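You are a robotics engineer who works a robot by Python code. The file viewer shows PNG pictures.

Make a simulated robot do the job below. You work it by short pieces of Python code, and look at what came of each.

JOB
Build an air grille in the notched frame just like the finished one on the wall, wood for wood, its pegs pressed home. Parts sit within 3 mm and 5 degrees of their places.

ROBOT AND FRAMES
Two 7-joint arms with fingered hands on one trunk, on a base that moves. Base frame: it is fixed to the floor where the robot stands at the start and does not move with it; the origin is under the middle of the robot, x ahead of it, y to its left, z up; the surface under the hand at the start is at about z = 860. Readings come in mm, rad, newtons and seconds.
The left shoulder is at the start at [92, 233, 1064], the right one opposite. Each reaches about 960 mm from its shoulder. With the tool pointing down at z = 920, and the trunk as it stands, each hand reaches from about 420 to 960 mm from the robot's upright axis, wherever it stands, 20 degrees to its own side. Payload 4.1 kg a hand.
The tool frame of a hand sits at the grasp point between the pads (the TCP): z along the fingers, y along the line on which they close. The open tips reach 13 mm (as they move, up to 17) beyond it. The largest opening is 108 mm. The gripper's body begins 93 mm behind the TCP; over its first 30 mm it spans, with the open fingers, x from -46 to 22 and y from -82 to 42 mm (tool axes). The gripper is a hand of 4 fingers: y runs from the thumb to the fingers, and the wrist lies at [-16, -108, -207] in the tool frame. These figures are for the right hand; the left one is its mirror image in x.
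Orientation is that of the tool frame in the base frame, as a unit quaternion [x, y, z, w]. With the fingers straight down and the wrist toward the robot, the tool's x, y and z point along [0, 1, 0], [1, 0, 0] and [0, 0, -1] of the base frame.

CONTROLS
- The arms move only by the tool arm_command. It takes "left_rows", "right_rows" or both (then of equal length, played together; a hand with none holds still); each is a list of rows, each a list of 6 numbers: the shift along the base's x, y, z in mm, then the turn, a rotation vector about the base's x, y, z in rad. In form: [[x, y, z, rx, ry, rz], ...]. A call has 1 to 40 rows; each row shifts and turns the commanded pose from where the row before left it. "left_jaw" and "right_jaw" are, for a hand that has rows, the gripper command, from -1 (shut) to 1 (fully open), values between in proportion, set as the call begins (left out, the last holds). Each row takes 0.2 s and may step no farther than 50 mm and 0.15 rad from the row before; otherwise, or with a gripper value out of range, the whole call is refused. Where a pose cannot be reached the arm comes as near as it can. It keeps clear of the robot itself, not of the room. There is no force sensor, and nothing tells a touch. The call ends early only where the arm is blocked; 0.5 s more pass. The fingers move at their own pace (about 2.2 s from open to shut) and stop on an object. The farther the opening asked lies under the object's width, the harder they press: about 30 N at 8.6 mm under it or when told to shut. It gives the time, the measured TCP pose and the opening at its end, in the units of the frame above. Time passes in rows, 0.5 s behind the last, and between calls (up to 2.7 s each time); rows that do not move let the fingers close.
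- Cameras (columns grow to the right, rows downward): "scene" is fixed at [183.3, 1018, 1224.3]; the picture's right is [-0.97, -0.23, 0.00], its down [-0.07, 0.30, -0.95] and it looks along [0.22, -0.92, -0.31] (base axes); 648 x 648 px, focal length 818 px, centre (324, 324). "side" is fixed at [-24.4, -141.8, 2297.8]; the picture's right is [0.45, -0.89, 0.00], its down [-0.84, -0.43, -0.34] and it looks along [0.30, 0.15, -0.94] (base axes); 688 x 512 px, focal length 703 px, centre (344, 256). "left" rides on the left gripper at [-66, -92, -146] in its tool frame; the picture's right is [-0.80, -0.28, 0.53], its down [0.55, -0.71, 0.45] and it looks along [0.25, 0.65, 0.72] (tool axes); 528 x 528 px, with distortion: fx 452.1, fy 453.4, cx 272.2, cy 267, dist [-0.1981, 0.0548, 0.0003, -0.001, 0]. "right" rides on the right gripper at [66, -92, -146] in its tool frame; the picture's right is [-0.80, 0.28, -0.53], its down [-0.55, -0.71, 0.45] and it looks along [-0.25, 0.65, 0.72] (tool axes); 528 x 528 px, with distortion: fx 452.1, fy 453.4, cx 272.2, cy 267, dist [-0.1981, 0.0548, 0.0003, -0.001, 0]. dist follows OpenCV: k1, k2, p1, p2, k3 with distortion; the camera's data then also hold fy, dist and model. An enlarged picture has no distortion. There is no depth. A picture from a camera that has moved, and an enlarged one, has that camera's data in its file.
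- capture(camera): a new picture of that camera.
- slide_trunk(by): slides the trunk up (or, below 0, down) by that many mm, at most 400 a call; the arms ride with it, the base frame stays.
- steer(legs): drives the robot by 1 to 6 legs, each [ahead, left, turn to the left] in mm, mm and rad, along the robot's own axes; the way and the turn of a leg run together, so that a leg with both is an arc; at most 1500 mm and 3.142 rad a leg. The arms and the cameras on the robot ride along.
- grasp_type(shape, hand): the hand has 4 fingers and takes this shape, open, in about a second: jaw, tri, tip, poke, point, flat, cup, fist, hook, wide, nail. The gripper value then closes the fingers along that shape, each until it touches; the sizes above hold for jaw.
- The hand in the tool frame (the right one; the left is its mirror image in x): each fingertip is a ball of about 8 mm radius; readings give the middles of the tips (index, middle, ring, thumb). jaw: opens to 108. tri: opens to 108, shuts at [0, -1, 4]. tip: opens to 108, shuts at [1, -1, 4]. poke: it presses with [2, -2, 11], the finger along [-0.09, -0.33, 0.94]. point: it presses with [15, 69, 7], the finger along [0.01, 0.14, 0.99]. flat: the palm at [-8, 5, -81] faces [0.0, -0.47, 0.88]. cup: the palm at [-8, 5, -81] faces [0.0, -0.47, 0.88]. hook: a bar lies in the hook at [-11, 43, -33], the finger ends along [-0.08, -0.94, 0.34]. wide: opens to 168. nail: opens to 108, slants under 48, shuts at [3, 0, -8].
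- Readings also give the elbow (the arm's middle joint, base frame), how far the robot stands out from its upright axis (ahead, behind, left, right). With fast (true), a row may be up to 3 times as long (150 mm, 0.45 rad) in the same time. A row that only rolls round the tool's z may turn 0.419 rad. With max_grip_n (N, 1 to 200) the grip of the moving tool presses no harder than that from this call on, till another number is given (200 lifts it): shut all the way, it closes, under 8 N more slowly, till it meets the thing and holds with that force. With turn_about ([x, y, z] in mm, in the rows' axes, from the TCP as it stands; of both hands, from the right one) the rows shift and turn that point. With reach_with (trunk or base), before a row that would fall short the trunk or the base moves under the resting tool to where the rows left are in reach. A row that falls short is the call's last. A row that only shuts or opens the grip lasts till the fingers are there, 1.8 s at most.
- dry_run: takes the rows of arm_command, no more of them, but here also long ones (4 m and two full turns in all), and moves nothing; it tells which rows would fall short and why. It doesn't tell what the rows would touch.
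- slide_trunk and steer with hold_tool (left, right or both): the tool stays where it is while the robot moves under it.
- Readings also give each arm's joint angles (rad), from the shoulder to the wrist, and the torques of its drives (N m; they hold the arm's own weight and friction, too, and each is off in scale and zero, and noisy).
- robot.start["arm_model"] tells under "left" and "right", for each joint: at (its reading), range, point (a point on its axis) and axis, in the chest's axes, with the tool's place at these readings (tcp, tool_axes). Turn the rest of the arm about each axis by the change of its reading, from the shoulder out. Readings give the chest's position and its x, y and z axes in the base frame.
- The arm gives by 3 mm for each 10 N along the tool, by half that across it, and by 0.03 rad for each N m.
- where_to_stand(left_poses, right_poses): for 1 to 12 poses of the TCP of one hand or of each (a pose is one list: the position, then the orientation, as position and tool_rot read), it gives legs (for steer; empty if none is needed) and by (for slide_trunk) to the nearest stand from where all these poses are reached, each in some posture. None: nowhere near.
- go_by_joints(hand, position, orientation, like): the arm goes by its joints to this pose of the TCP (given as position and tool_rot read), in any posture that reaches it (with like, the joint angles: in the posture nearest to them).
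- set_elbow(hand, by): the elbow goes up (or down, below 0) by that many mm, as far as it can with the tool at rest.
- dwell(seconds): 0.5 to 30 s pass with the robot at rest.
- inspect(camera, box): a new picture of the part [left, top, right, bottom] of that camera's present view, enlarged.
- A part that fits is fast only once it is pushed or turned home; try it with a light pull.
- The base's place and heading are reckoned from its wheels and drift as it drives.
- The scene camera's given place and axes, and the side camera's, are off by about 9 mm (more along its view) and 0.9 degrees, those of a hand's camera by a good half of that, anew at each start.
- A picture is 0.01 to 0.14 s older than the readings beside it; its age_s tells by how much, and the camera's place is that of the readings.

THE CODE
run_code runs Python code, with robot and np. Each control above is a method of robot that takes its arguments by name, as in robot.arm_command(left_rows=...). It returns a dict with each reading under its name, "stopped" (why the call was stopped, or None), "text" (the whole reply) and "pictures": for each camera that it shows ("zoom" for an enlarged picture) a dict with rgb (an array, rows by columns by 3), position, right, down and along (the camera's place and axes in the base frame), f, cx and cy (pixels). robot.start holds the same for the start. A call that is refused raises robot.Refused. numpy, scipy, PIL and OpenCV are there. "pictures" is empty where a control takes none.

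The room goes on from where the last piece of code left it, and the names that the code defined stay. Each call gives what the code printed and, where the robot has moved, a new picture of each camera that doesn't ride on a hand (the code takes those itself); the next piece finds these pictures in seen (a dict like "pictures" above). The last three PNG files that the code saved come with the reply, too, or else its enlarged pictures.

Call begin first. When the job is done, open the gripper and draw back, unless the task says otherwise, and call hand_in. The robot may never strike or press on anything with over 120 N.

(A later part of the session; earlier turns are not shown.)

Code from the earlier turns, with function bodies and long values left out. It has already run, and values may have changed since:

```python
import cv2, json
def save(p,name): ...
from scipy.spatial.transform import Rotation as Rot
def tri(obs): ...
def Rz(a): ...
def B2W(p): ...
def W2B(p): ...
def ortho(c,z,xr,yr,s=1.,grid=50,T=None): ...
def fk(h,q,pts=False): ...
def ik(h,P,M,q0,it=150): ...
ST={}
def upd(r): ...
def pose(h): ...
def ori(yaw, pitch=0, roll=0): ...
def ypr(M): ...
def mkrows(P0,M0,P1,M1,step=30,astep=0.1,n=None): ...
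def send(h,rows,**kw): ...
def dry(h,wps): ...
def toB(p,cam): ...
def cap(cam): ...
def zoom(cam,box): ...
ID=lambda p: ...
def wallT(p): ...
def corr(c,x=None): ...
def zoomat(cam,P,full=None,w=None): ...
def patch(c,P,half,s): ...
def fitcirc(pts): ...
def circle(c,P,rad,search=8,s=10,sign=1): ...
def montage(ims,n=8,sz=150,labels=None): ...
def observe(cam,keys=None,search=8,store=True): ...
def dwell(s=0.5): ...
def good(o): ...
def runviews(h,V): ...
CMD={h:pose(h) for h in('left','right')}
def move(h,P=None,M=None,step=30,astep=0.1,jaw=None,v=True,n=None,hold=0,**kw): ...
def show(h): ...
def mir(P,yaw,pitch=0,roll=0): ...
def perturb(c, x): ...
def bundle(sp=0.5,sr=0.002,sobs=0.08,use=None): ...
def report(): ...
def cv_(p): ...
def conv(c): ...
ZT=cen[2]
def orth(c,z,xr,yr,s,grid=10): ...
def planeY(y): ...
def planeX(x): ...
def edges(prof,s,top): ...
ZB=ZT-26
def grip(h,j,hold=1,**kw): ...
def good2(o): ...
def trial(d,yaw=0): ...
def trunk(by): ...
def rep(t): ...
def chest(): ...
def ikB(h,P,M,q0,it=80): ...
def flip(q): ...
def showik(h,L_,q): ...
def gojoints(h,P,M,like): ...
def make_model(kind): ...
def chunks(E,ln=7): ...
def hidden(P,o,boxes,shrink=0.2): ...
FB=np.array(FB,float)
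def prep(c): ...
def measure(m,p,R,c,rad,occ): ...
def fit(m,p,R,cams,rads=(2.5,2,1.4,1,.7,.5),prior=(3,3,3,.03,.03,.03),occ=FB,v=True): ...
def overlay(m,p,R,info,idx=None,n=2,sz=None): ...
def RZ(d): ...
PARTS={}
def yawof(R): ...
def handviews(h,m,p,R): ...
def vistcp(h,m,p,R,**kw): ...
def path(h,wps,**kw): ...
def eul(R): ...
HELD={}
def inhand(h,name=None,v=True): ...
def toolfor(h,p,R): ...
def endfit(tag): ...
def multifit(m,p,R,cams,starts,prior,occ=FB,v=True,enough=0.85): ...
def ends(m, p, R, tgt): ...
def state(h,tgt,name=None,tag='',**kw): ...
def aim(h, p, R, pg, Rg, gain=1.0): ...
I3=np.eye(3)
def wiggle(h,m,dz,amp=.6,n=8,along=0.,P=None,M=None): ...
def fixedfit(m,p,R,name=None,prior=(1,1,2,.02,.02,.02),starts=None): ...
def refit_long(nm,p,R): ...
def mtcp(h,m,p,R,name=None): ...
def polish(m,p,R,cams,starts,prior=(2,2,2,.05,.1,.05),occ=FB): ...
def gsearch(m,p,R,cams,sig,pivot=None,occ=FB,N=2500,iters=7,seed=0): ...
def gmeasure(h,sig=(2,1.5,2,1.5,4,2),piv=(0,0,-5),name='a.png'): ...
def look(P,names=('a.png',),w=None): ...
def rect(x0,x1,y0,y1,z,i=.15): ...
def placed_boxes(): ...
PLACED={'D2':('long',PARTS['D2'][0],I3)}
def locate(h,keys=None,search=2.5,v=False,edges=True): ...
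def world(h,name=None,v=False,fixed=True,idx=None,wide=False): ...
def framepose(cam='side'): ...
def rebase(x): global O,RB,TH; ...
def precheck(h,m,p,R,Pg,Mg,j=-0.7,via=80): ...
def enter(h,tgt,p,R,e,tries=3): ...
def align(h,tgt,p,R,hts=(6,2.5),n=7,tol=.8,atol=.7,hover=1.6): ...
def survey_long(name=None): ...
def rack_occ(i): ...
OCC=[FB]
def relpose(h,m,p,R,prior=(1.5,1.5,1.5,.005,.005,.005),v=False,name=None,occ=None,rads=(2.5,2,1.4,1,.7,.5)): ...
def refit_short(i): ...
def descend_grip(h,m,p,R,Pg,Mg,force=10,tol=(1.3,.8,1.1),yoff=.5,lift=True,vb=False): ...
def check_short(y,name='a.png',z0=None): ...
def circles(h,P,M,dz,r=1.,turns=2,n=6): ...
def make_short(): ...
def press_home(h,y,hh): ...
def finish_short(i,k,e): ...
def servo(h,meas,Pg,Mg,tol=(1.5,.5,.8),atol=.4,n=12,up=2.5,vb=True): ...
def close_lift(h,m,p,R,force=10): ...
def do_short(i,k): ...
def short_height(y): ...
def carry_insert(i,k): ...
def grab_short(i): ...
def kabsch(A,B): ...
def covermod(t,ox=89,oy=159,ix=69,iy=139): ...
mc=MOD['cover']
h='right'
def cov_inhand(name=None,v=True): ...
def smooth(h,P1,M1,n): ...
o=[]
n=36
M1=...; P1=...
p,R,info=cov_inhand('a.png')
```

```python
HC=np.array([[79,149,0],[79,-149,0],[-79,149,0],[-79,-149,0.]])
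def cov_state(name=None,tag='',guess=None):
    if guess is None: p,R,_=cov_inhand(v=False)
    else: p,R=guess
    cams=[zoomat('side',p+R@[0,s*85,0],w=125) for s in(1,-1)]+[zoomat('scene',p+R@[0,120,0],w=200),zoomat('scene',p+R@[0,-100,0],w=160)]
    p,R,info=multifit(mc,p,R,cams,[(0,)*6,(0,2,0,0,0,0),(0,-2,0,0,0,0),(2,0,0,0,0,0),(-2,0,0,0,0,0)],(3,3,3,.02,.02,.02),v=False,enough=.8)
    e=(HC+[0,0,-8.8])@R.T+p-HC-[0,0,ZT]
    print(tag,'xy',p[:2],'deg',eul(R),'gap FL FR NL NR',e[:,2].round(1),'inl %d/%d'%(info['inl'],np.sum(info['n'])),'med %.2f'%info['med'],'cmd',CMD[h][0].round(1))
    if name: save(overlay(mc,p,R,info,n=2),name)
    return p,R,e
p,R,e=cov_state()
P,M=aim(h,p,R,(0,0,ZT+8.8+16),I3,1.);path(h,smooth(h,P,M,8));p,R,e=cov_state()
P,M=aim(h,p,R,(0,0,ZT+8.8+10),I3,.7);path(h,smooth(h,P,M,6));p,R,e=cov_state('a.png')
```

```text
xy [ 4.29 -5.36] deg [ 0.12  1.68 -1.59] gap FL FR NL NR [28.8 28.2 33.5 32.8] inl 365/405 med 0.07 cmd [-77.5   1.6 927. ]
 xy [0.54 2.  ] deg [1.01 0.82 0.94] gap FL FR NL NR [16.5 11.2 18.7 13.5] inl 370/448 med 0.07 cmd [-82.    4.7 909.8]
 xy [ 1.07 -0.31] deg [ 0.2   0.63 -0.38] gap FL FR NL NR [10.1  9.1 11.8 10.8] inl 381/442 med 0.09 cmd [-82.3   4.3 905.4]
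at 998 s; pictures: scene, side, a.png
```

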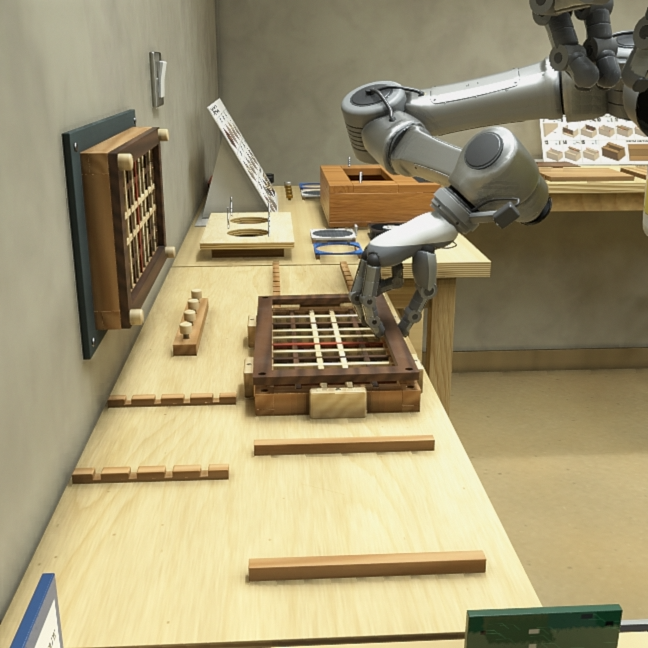

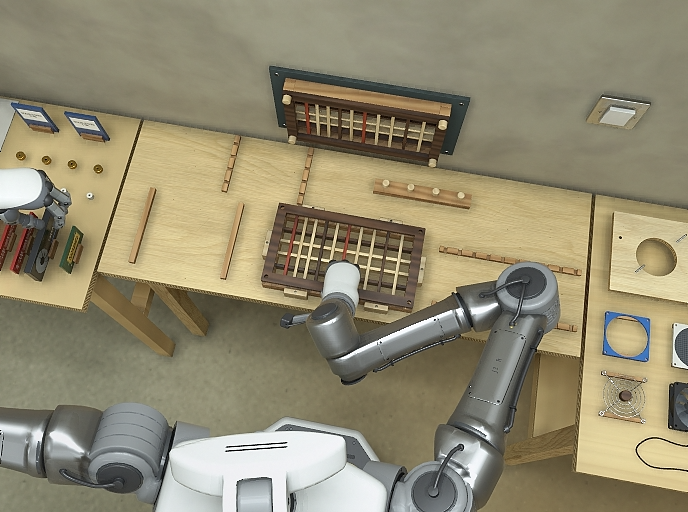

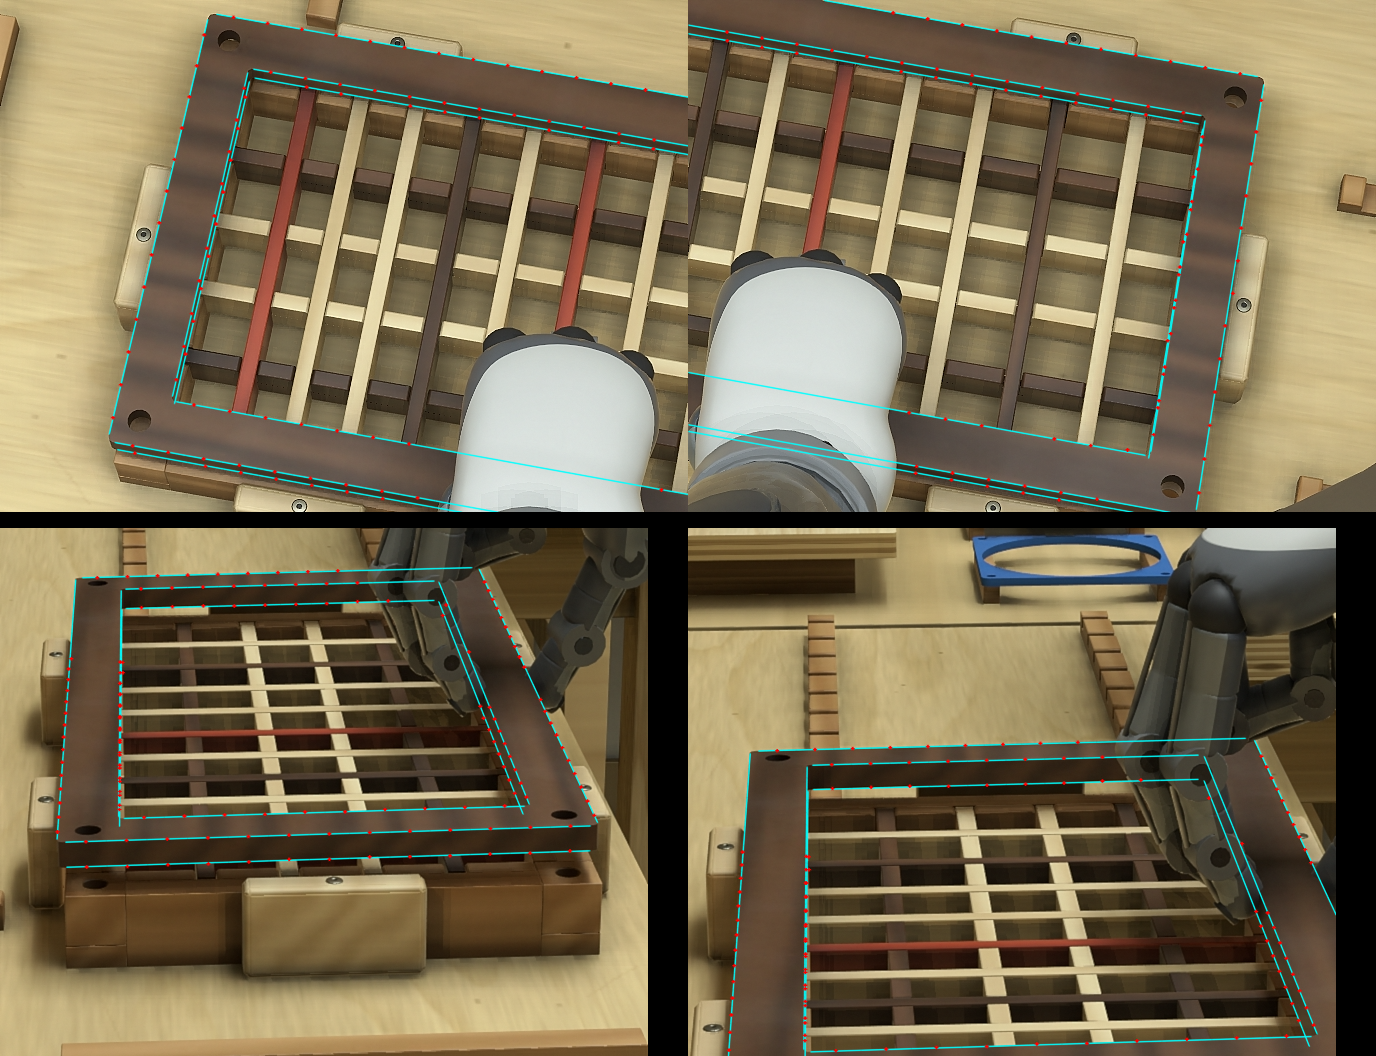

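```python
for z in(7.5,3.5,.8):
    for k in range(4):
        P,M=aim(h,p,R,(.4,0,ZT+8.8+z),I3,.5);P[2]=CMD[h][0][2]+(z-e[:,2].mean())*(1 if k==0 else .5)
        path(h,smooth(h,P,M,5));p,R,e=cov_state('a.png',tag='z%.1f'%z)
        if abs(p[0]-.6)<1.2 and abs(p[1])<1.2 and abs(eul(R)[2])<.5: break
    if np.ptp(e[:,2])>5.5 or abs(e[:,2].mean()-z)>2.5: print('stop');break
```

```text
z7.5 xy [0.02 0.72] deg [ 0.07  0.28 -0.37] gap FL FR NL NR [8.4 8.  9.1 8.8] inl 394/456 med 0.07 cmd [-82.7   4.1 902.5]
z3.5 xy [ 0.15 -0.59] deg [ 0.41 -0.3   0.2 ] gap FL FR NL NR [5.7 3.5 4.8 2.7] inl 385/463 med 0.07 cmd [-82.5   3.5 897.4]
z0.8 xy [ 0.07 -0.62] deg [-0.   -0.   -0.03] gap FL FR NL NR [0.3 0.3 0.3 0.3] inl 405/465 med 0.07 cmd [-82.3   3.9 894.1]
at 1003 s; pictures: scene, side, a.png
```

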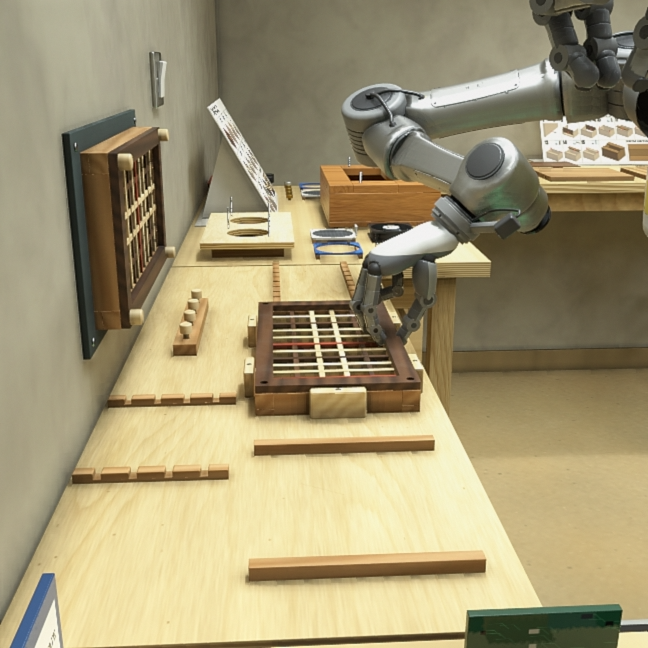

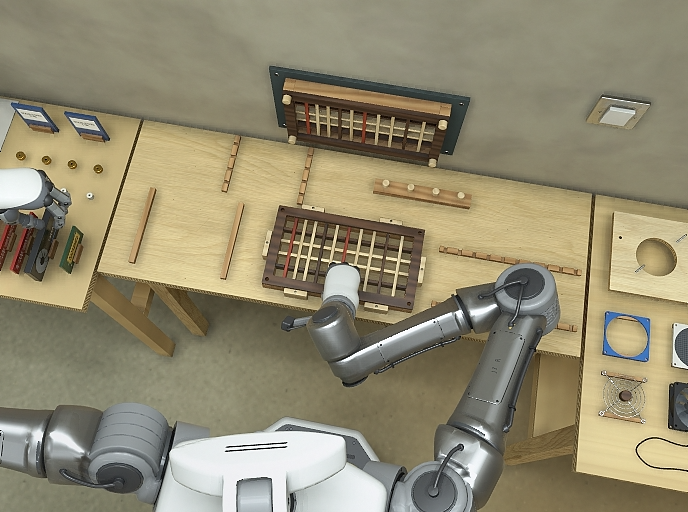

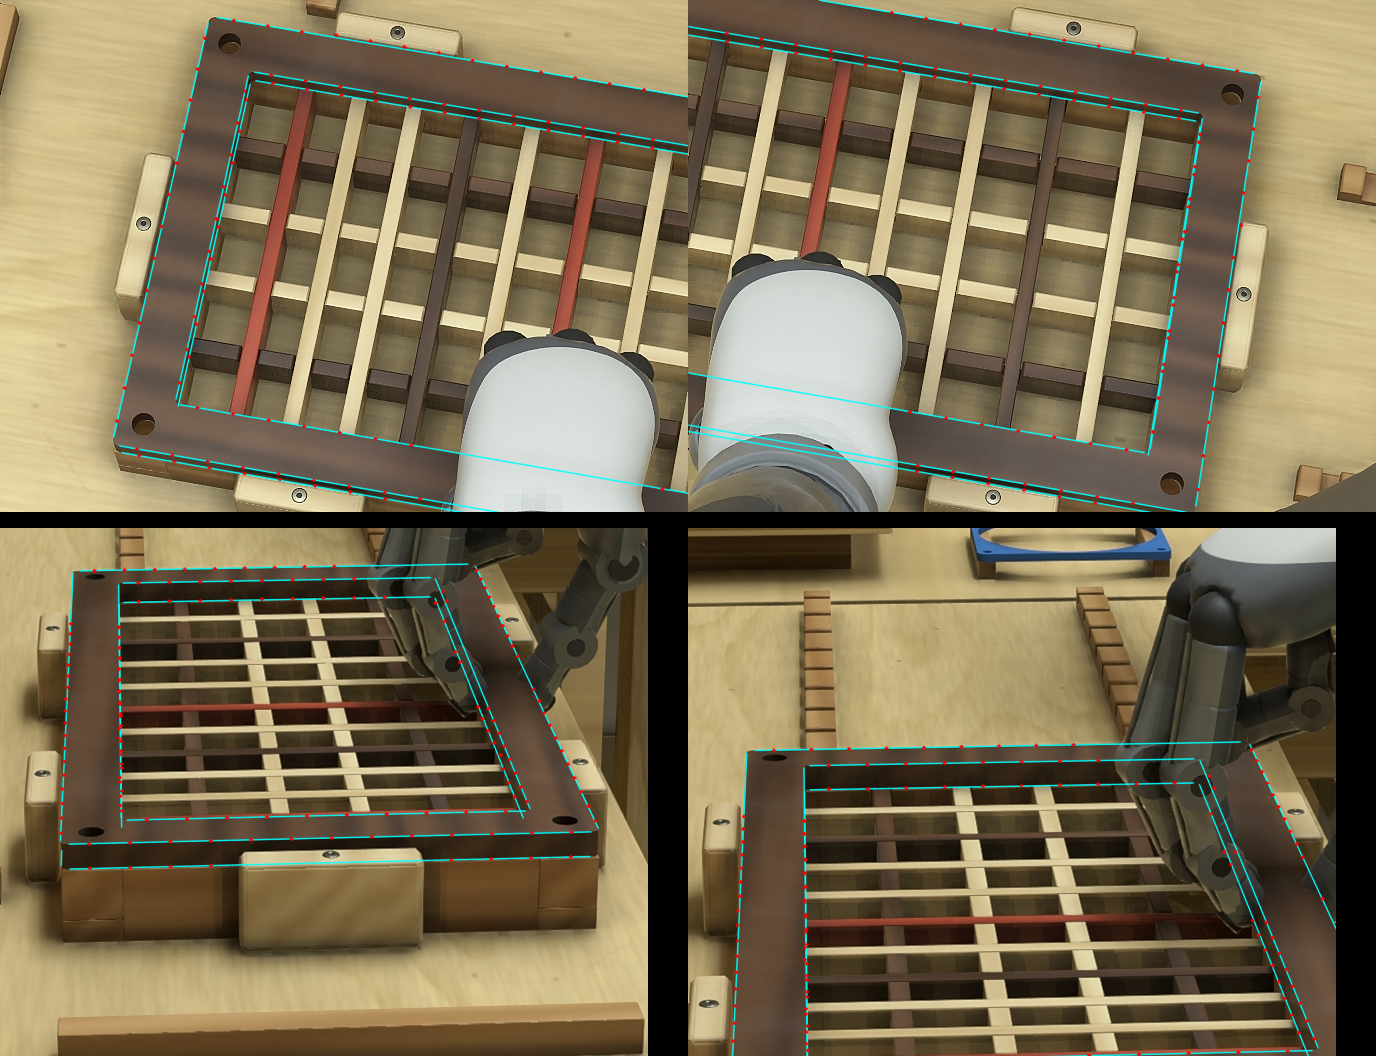

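```python
for k in range(5):
    if np.abs(p[:2]).max()<.3 and abs(eul(R)[2])<.1: break
    P,M=aim(h,p,R,(0,0,p[2]),I3,.8);path(h,[(P,M,3)]);p,R,e=cov_state(tag='adj')
print(ST[h+'_finger_gap'],ST[h+'_fingertips'])
```

```text
adj xy [ 0.9  -0.11] deg [-0.   -0.02 -0.19] gap FL FR NL NR [0.3 0.3 0.2 0.2] inl 409/469 med 0.07 cmd [-82.4   4.4 894.1]
adj xy [0.93 0.14] deg [0.   0.02 0.18] gap FL FR NL NR [0.2 0.2 0.3 0.2] inl 419/473 med 0.11 cmd [-83.1   4.3 894.1]
adj xy [ 0.41 -0.09] deg [-0.   -0.05  0.15] gap FL FR NL NR [0.3 0.3 0.2 0.2] inl 367/473 med 0.08 cmd [-83.9   4.4 894.1]
adj xy [ 1.15 -0.22] deg [0.   0.02 0.1 ] gap FL FR NL NR [0.2 0.2 0.3 0.3] inl 415/472 med 0.09 cmd [-84.2   4.6 894.1]
adj xy [ 0.69 -0.08] deg [ 0.   -0.02 -0.12] gap FL FR NL NR [0.3 0.3 0.2 0.2] inl 397/474 med 0.08 cmd [-85.1   4.9 894.1]
9.5 [[8.8, 12.9, 4.3], [-9.7, 13.1, 4.9], [-27.2, -4.8, -70.6], [0.9, -11.3, 2.3]]
at 1009 s; pictures: scene, side, 4263_zoom.png, 4265_zoom.png, 4267_zoom.png
```

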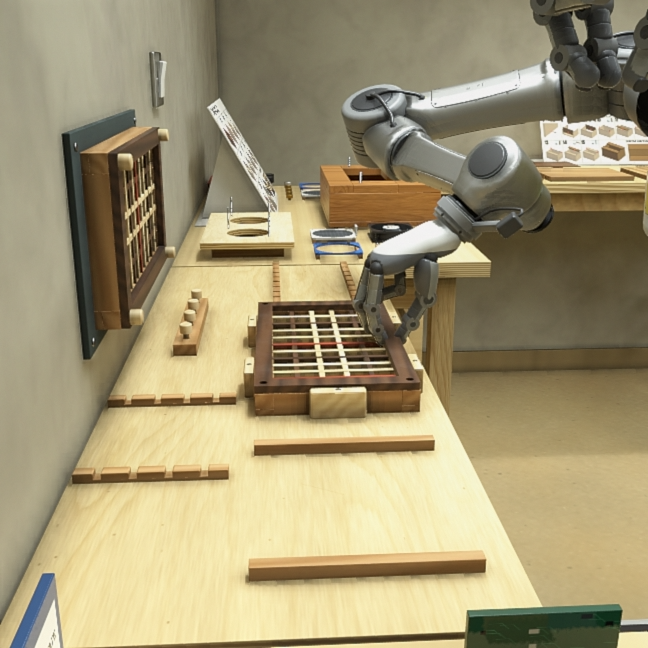

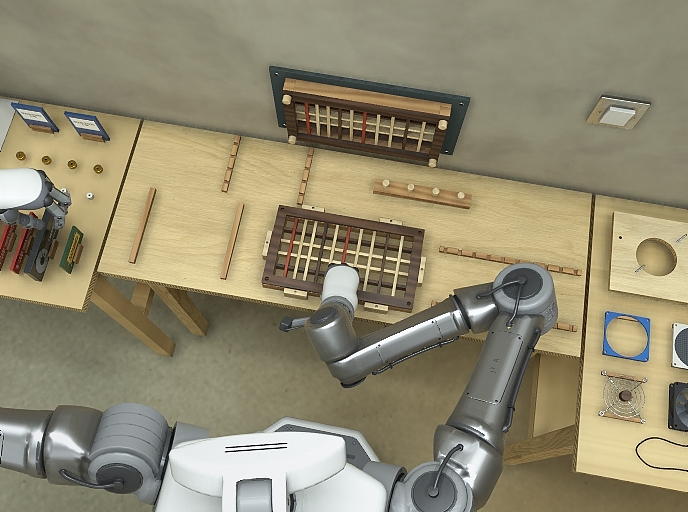

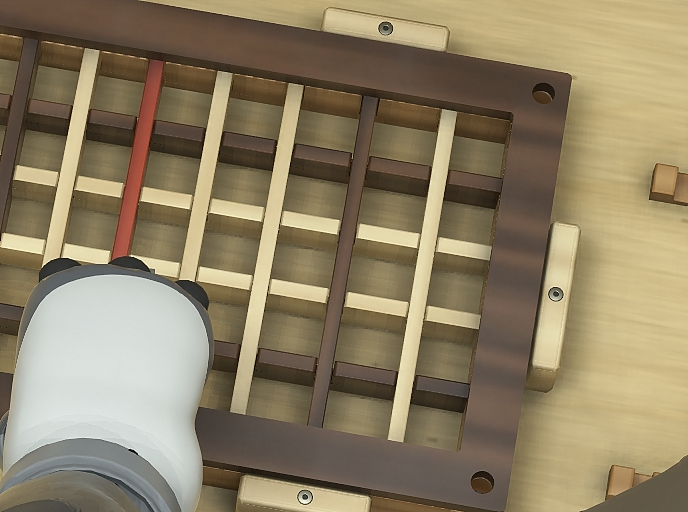

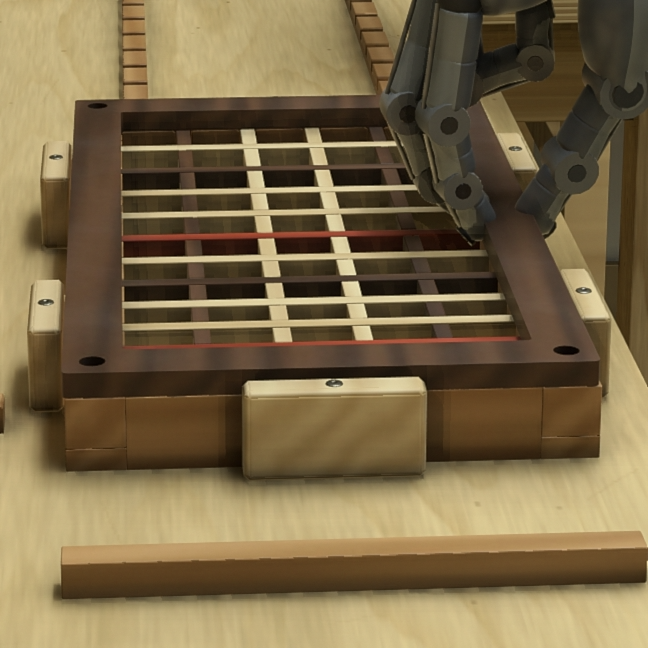

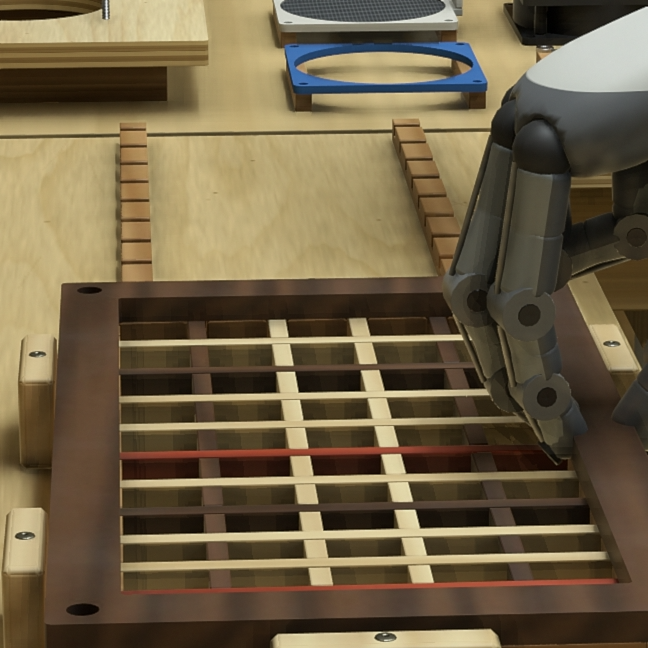

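```python
grip(h,26/54-1,hold=3);HELD.pop(h);p,R,e=cov_state(guess=(p,R),tag='open')
P,M=CMD[h];path(h,[(P+[2,0,6],M,4),(P+[2,0,40],M,5)]);p,R,e=cov_state('a.png',guess=(p,R),tag='up');PARTS['C']=(p,R)
save(np.hstack([np.vstack([zoomat('side',HC[i]+[0,0,ZT+9],w=40)['rgb'] for i in pr]) for pr in((0,2),(1,3))]),'b.png')
```

```text
open xy [ 0.68 -0.08] deg [ 0.   -0.03 -0.12] gap FL FR NL NR [0.3 0.3 0.2 0.2] inl 404/474 med 0.08 cmd [-85.1   4.9 894.1]
up xy [ 0.7  -0.09] deg [-0.   -0.02 -0.11] gap FL FR NL NR [0.2 0.3 0.2 0.2] inl 436/502 med 0.08 cmd [-83.1   4.9 934.1]
at 1013 s; pictures: scene, side, a.png, b.png
```

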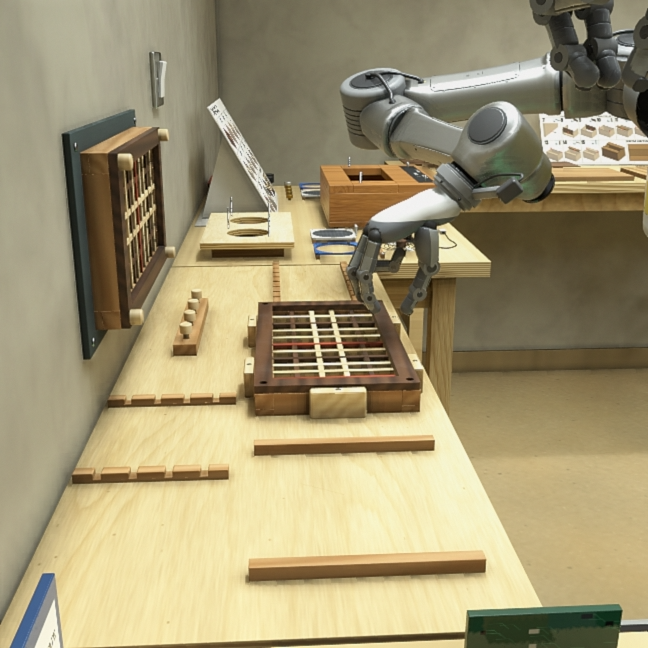

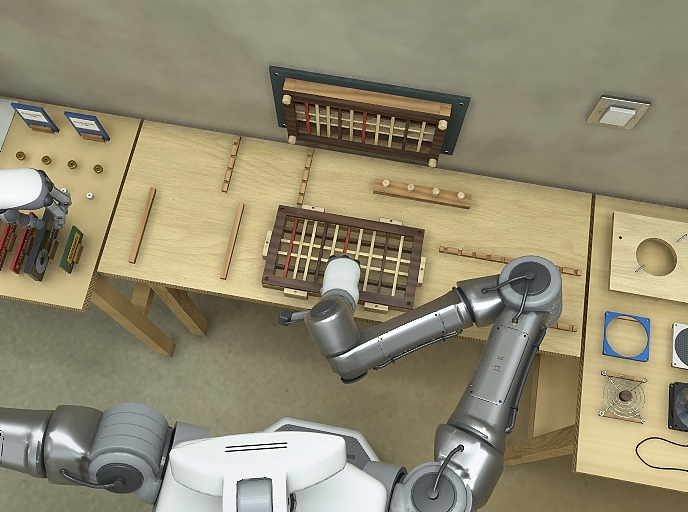

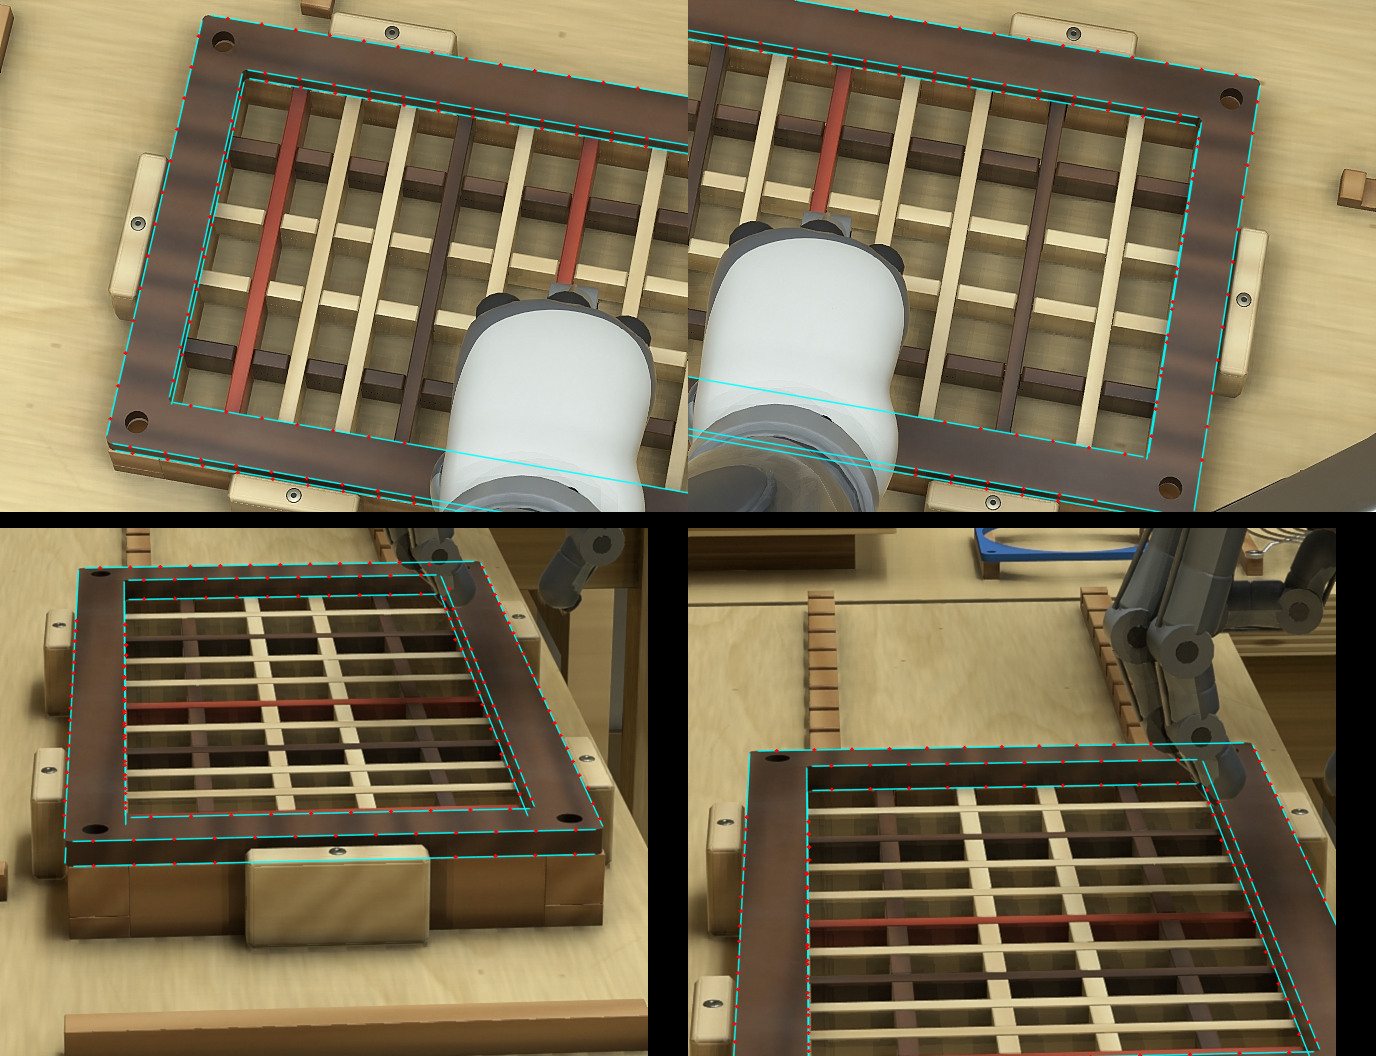

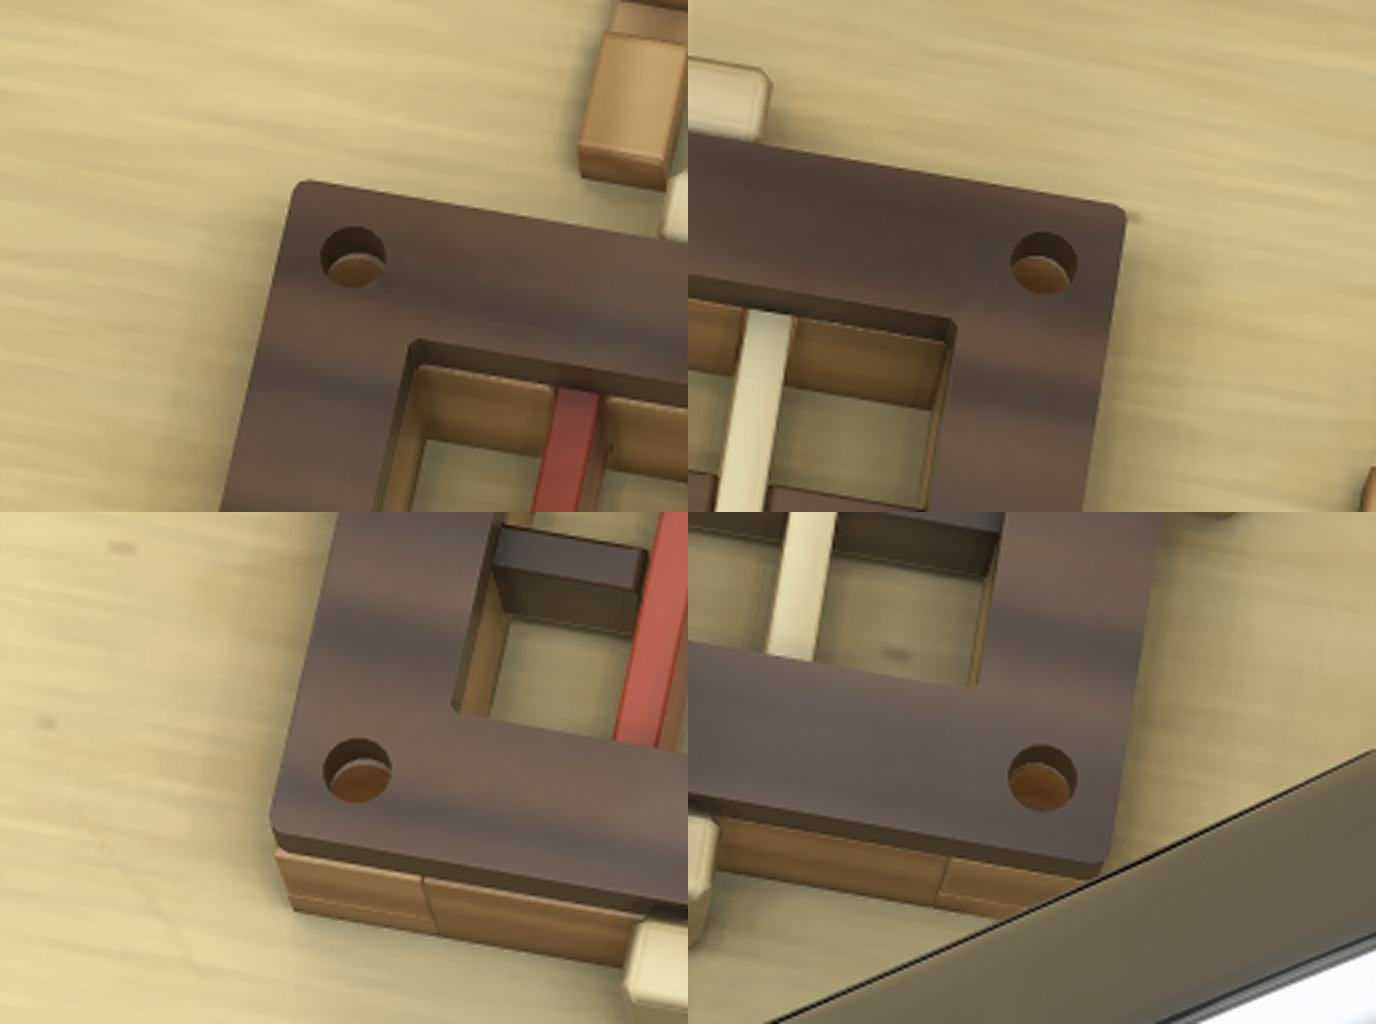

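```python
PLACED['C']=('cover',np.array([.7,-.1,ZT+9]),I3)
Mq=ori(0,0,14);grip(h,50/54-1,hold=2);tp=np.array(ST[h+'_fingertips']);fb=(tp[0]+tp[1])/2;print(tp)
def tcp_for(F,M,fb): return np.array(F,float)-M@fb
print(dry(h,[(tcp_for((104,0,925),Mq,fb),Mq),(tcp_for((104,0,ZT),Mq,fb),Mq)]))
move(h,tcp_for((104,0,920),Mq,fb),Mq,step=20)
def cov_tcp(name=None):
    p,R=PARTS['C'];OCC[0]=None
    T,M,info=vistcp(h,mc,p,R,name=name,occ=FB[-6:]);return T,M,info
T,M,info=cov_tcp('a.png');print(T+M@fb,info['n'],info['inl'],CMD[h][0]-T)
```

```text
[[  8.9  32.2   3.9]
 [ -9.1  32.2   4.2]
 [-27.6  -8.2 -59.2]
 [ -2.9 -32.7   2.7]]
every row is in reach
right fingertips at the last pose, as now bent (base frame): [[504.0, 115.0, 885.0], [510.0, 98.0, 885.0], [493.0, 74.0, 957.0], [448.0, 85.0, 902.0]]
right P [ 77.1  -3.5 931.8] err [ 3.4 -3.6  0.1] ypr [ 0.01 -0.43 14.11] gap 49.2 q [ 1.44  0.66 -1.41  1.88  1.1  -1.4   1.55] elb [-101. -341. 1187.]
[108.62  -3.35 919.63] [31, 13] 41 [-4.65  3.25  0.29]
at 1016 s; pictures: scene, side, a.png
```

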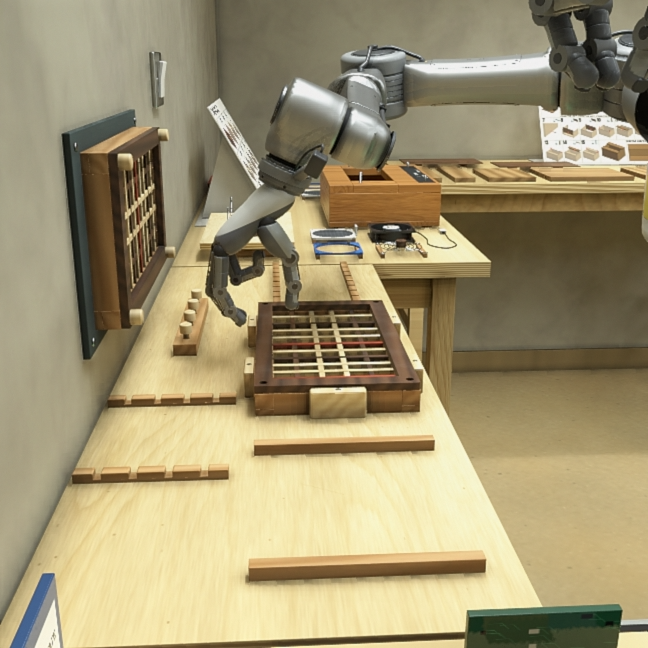

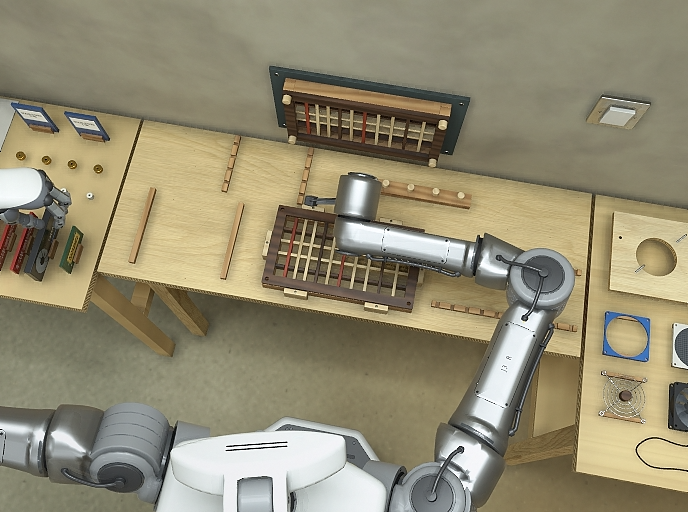

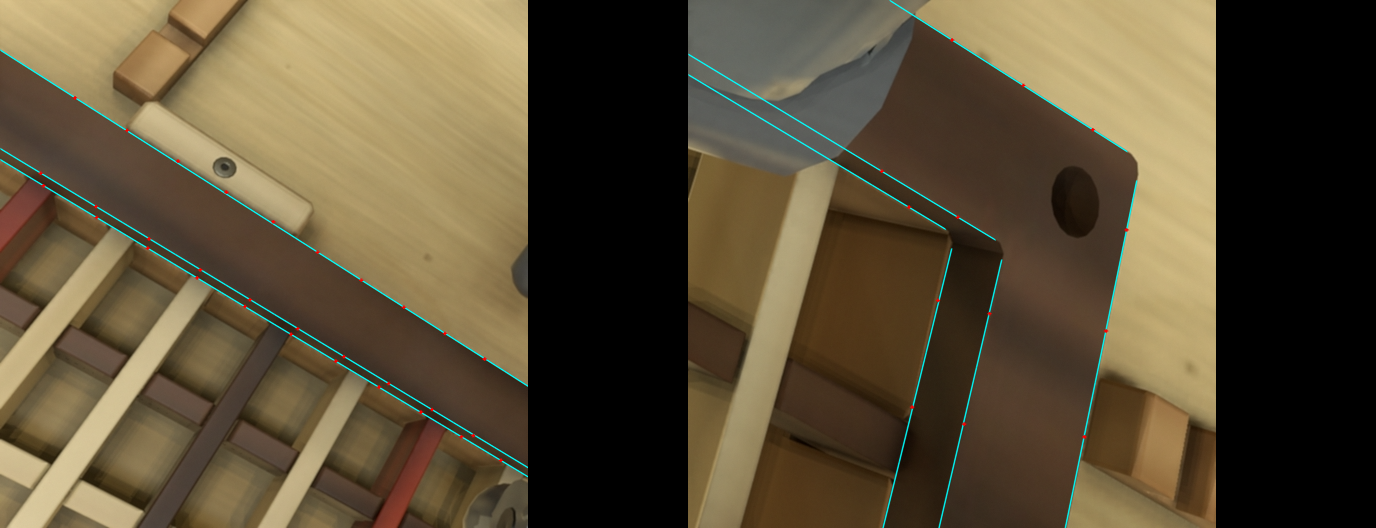

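```python
b=CMD[h][0]-T
path(h,smooth(h,tcp_for((102,0,ZT+.3),Mq,fb)+b,Mq,10));T,M,info=cov_tcp();F=T+M@fb;print(F,info['inl'],CMD[h][0]-T)
P0=CMD[h][0]+[0,-F[1]*.5,(ZT+.3-F[2])*.8]
path(h,[(P0+[97-F[0],0,0],Mq,4),(P0+[93-F[0],0,0],Mq,6)]);p,R,e=cov_state(guess=PARTS['C'],tag='push');PARTS['C']=(p,R)
T,M,info=cov_tcp();print(T+M@fb,ST[h+'_fingertips'])
save(np.hstack([zoomat('scene',(90,0,ZT),w=108)['rgb'],zoomat('scene',(-79,149,ZT),w=108)['rgb']]),'a.png')
save(np.hstack([np.vstack([zoomat('side',HC[i]+[0,0,ZT+9],w=40)['rgb'][128:384,172:516] for i in pr]) for pr in((0,2),(1,3))]),'b.png')
```

```text
[102.62   0.16 888.05] 39 [-5.26  2.98 -2.01]
push xy [ 0.25 -0.05] deg [ 0.   -0.05 -0.09] gap FL FR NL NR [0.3 0.3 0.2 0.2] inl 422/472 med 0.09 cmd [ 57.5   3.3 895.8]
[ 92.97  -1.05 885.52] [[8.7, 33.1, 4.9], [-9.1, 33.5, 4.2], [-27.6, -8.2, -59.2], [-2.9, -32.7, 2.7]]
at 1020 s; pictures: scene, side, a.png, b.png
```

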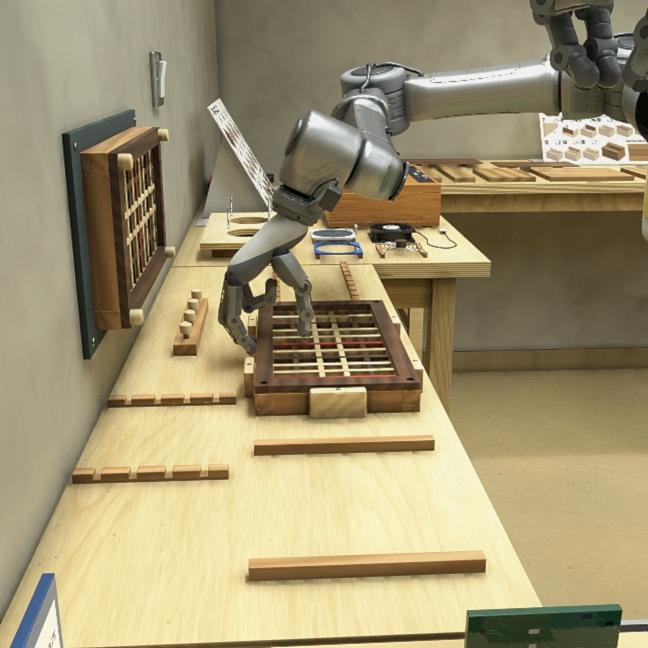

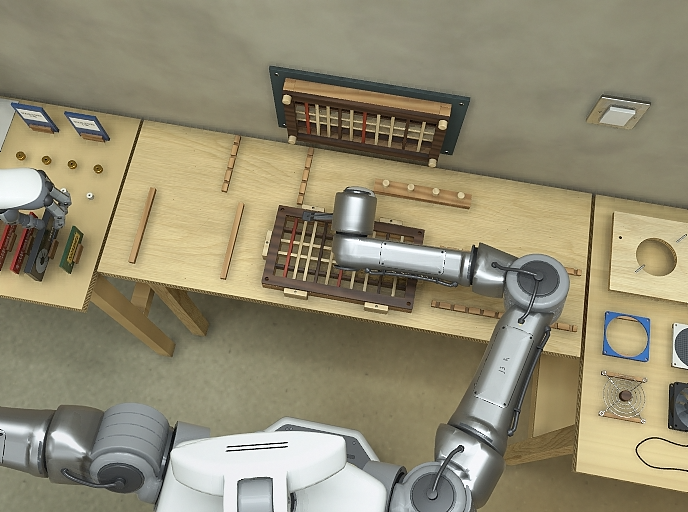

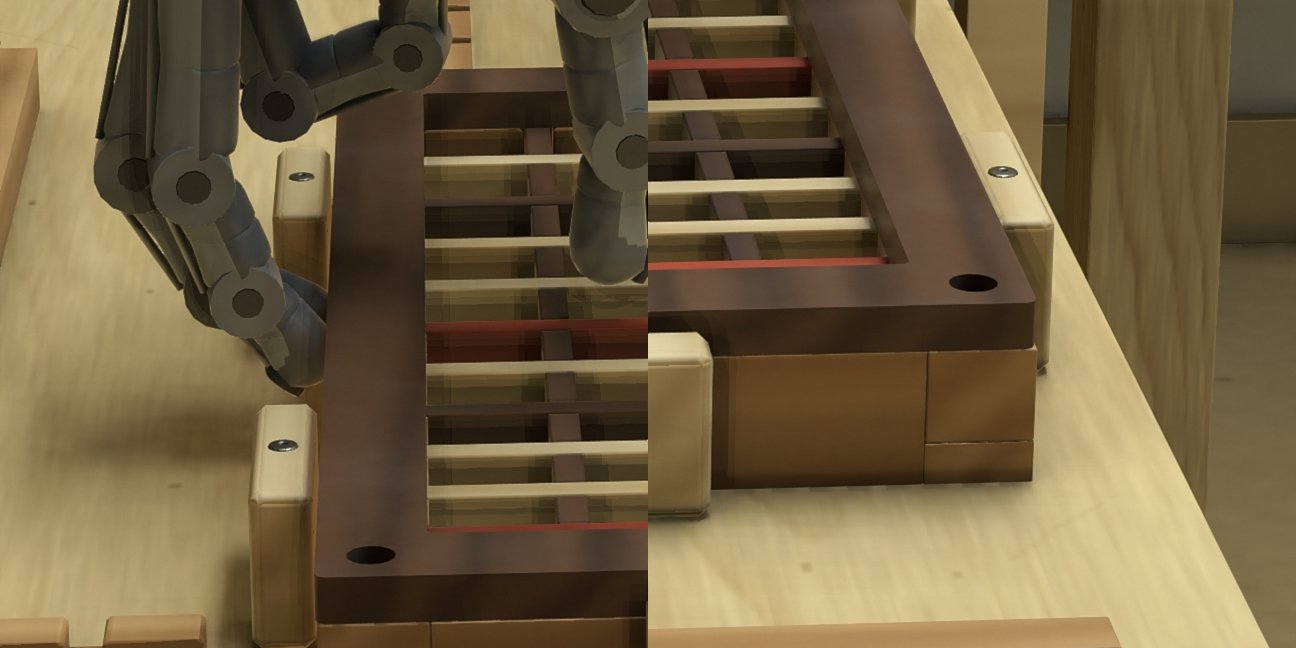

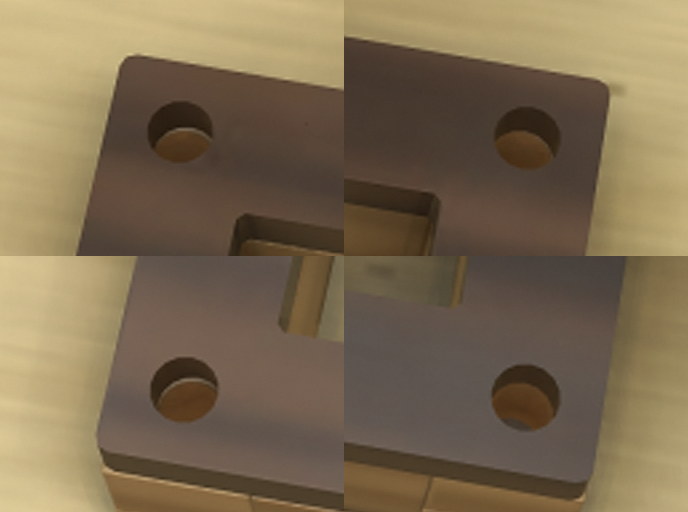

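```python
path(h,[(CMD[h][0]+[-3,2,0],Mq,6)]);p,R,e=cov_state(guess=PARTS['C'],tag='push');PARTS['C']=(p,R)
T,M,info=cov_tcp();print(T+M@fb,ST[h+'_fingertips'])
def holes_pic(name='b.png'):
    save(cv2.resize(np.hstack([np.vstack([zoomat('side',HC[i]+[0,0,ZT+9],w=40)['rgb'][156:356,244:444] for i in pr]) for pr in((0,2),(1,3))]),None,fx=2,fy=2,interpolation=cv2.INTER_CUBIC),name)
holes_pic()
```

```text
push xy [-0.03  0.07] deg [ 0.   -0.07 -0.07] gap FL FR NL NR [0.3 0.3 0.1 0.1] inl 410/469 med 0.09 cmd [ 54.5   5.3 895.8]
[ 89.44   0.54 885.22] [[8.8, 33.8, 4.3], [-9.3, 33.8, 4.0], [-27.6, -8.2, -59.2], [-2.9, -32.7, 2.7]]
at 1022 s; pictures: scene, side, b.png
```

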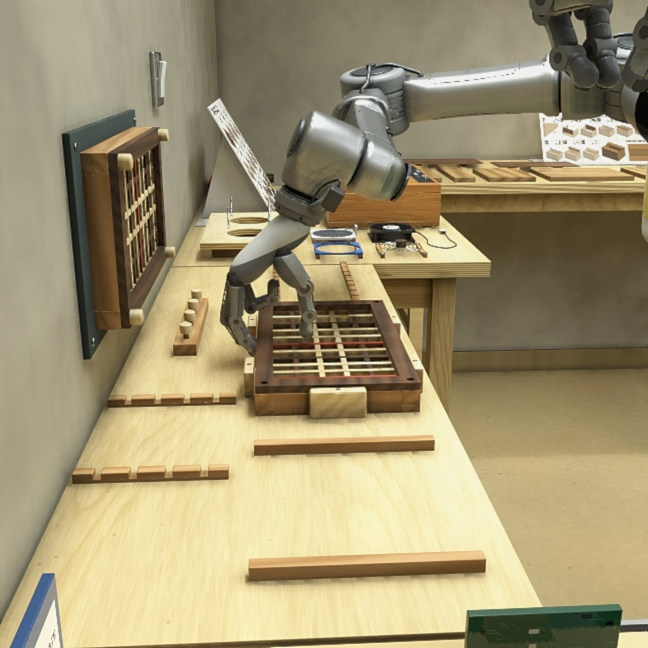

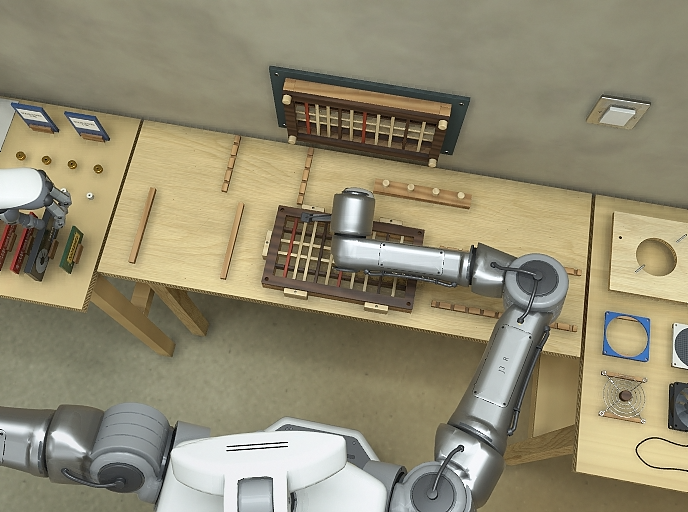

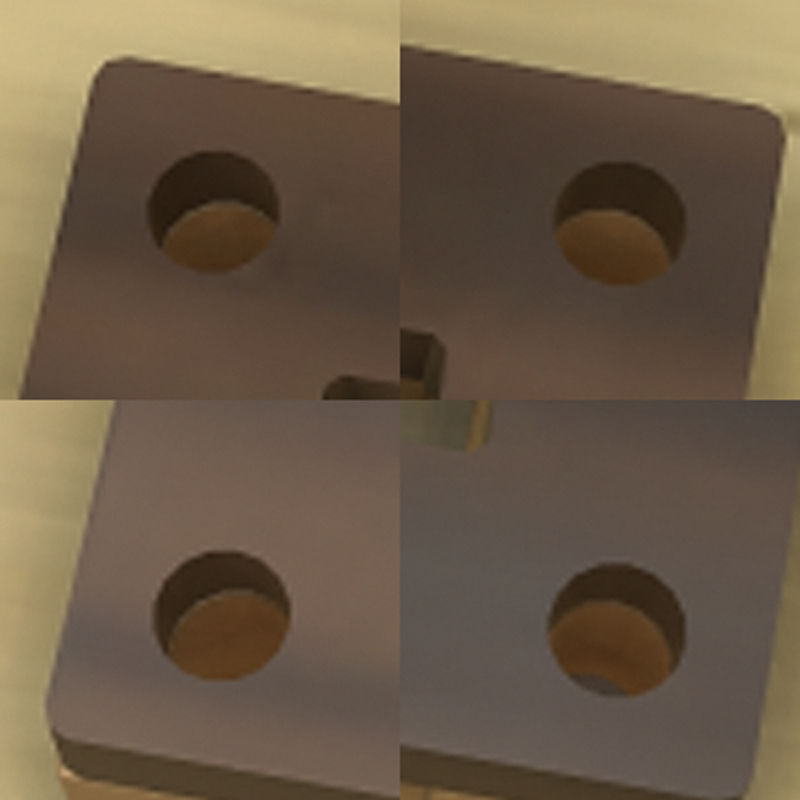

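```python
P,M=CMD[h];path(h,[(P+[14,0,0],M,7),(P+[14,0,45],M,6),(P+[-60,0,90],ori(10,0,0),8)])
move(h,(-40,-200,1000),ori(50),step=25,v=False);move(h,(-60,-480,1060),ori(90),step=30)
p,R,e=cov_state(guess=PARTS['C'],tag='free');PARTS['C']=(p,R);holes_pic()
PG0=[np.array([180,y,897.]) for y in(-60,-115,-170,-226)]
a=zoomat('scene',(180,-130,885),w=108);b_=zoomat('side',(180,-143,890),w=115)
c_=zoomat('scene',(203,149,967),w=108);d_=zoomat('scene',(203,149,1125),w=108)
save(np.hstack([a['rgb'][68:580],b_['rgb']]),'a.png');save(np.hstack([c_['rgb'],d_['rgb']]),'c.png')
```

```text
right P [ -54.7 -486.  1061.9] err [ 5.3 -6.   1.9] ypr [89.82 -0.02 -0.11] gap 50.5 q [ 1.31  1.72 -1.25  1.65  2.46 -1.43 -1.4 ] elb [-382. -587. 1308.]
free xy [-0.04  0.04] deg [ 0.   -0.06 -0.07] gap FL FR NL NR [0.3 0.3 0.1 0.1] inl 473/532 med 0.09 cmd [ -60. -480. 1060.]
at 1032 s; pictures: scene, side, b.png, a.png, c.png
```

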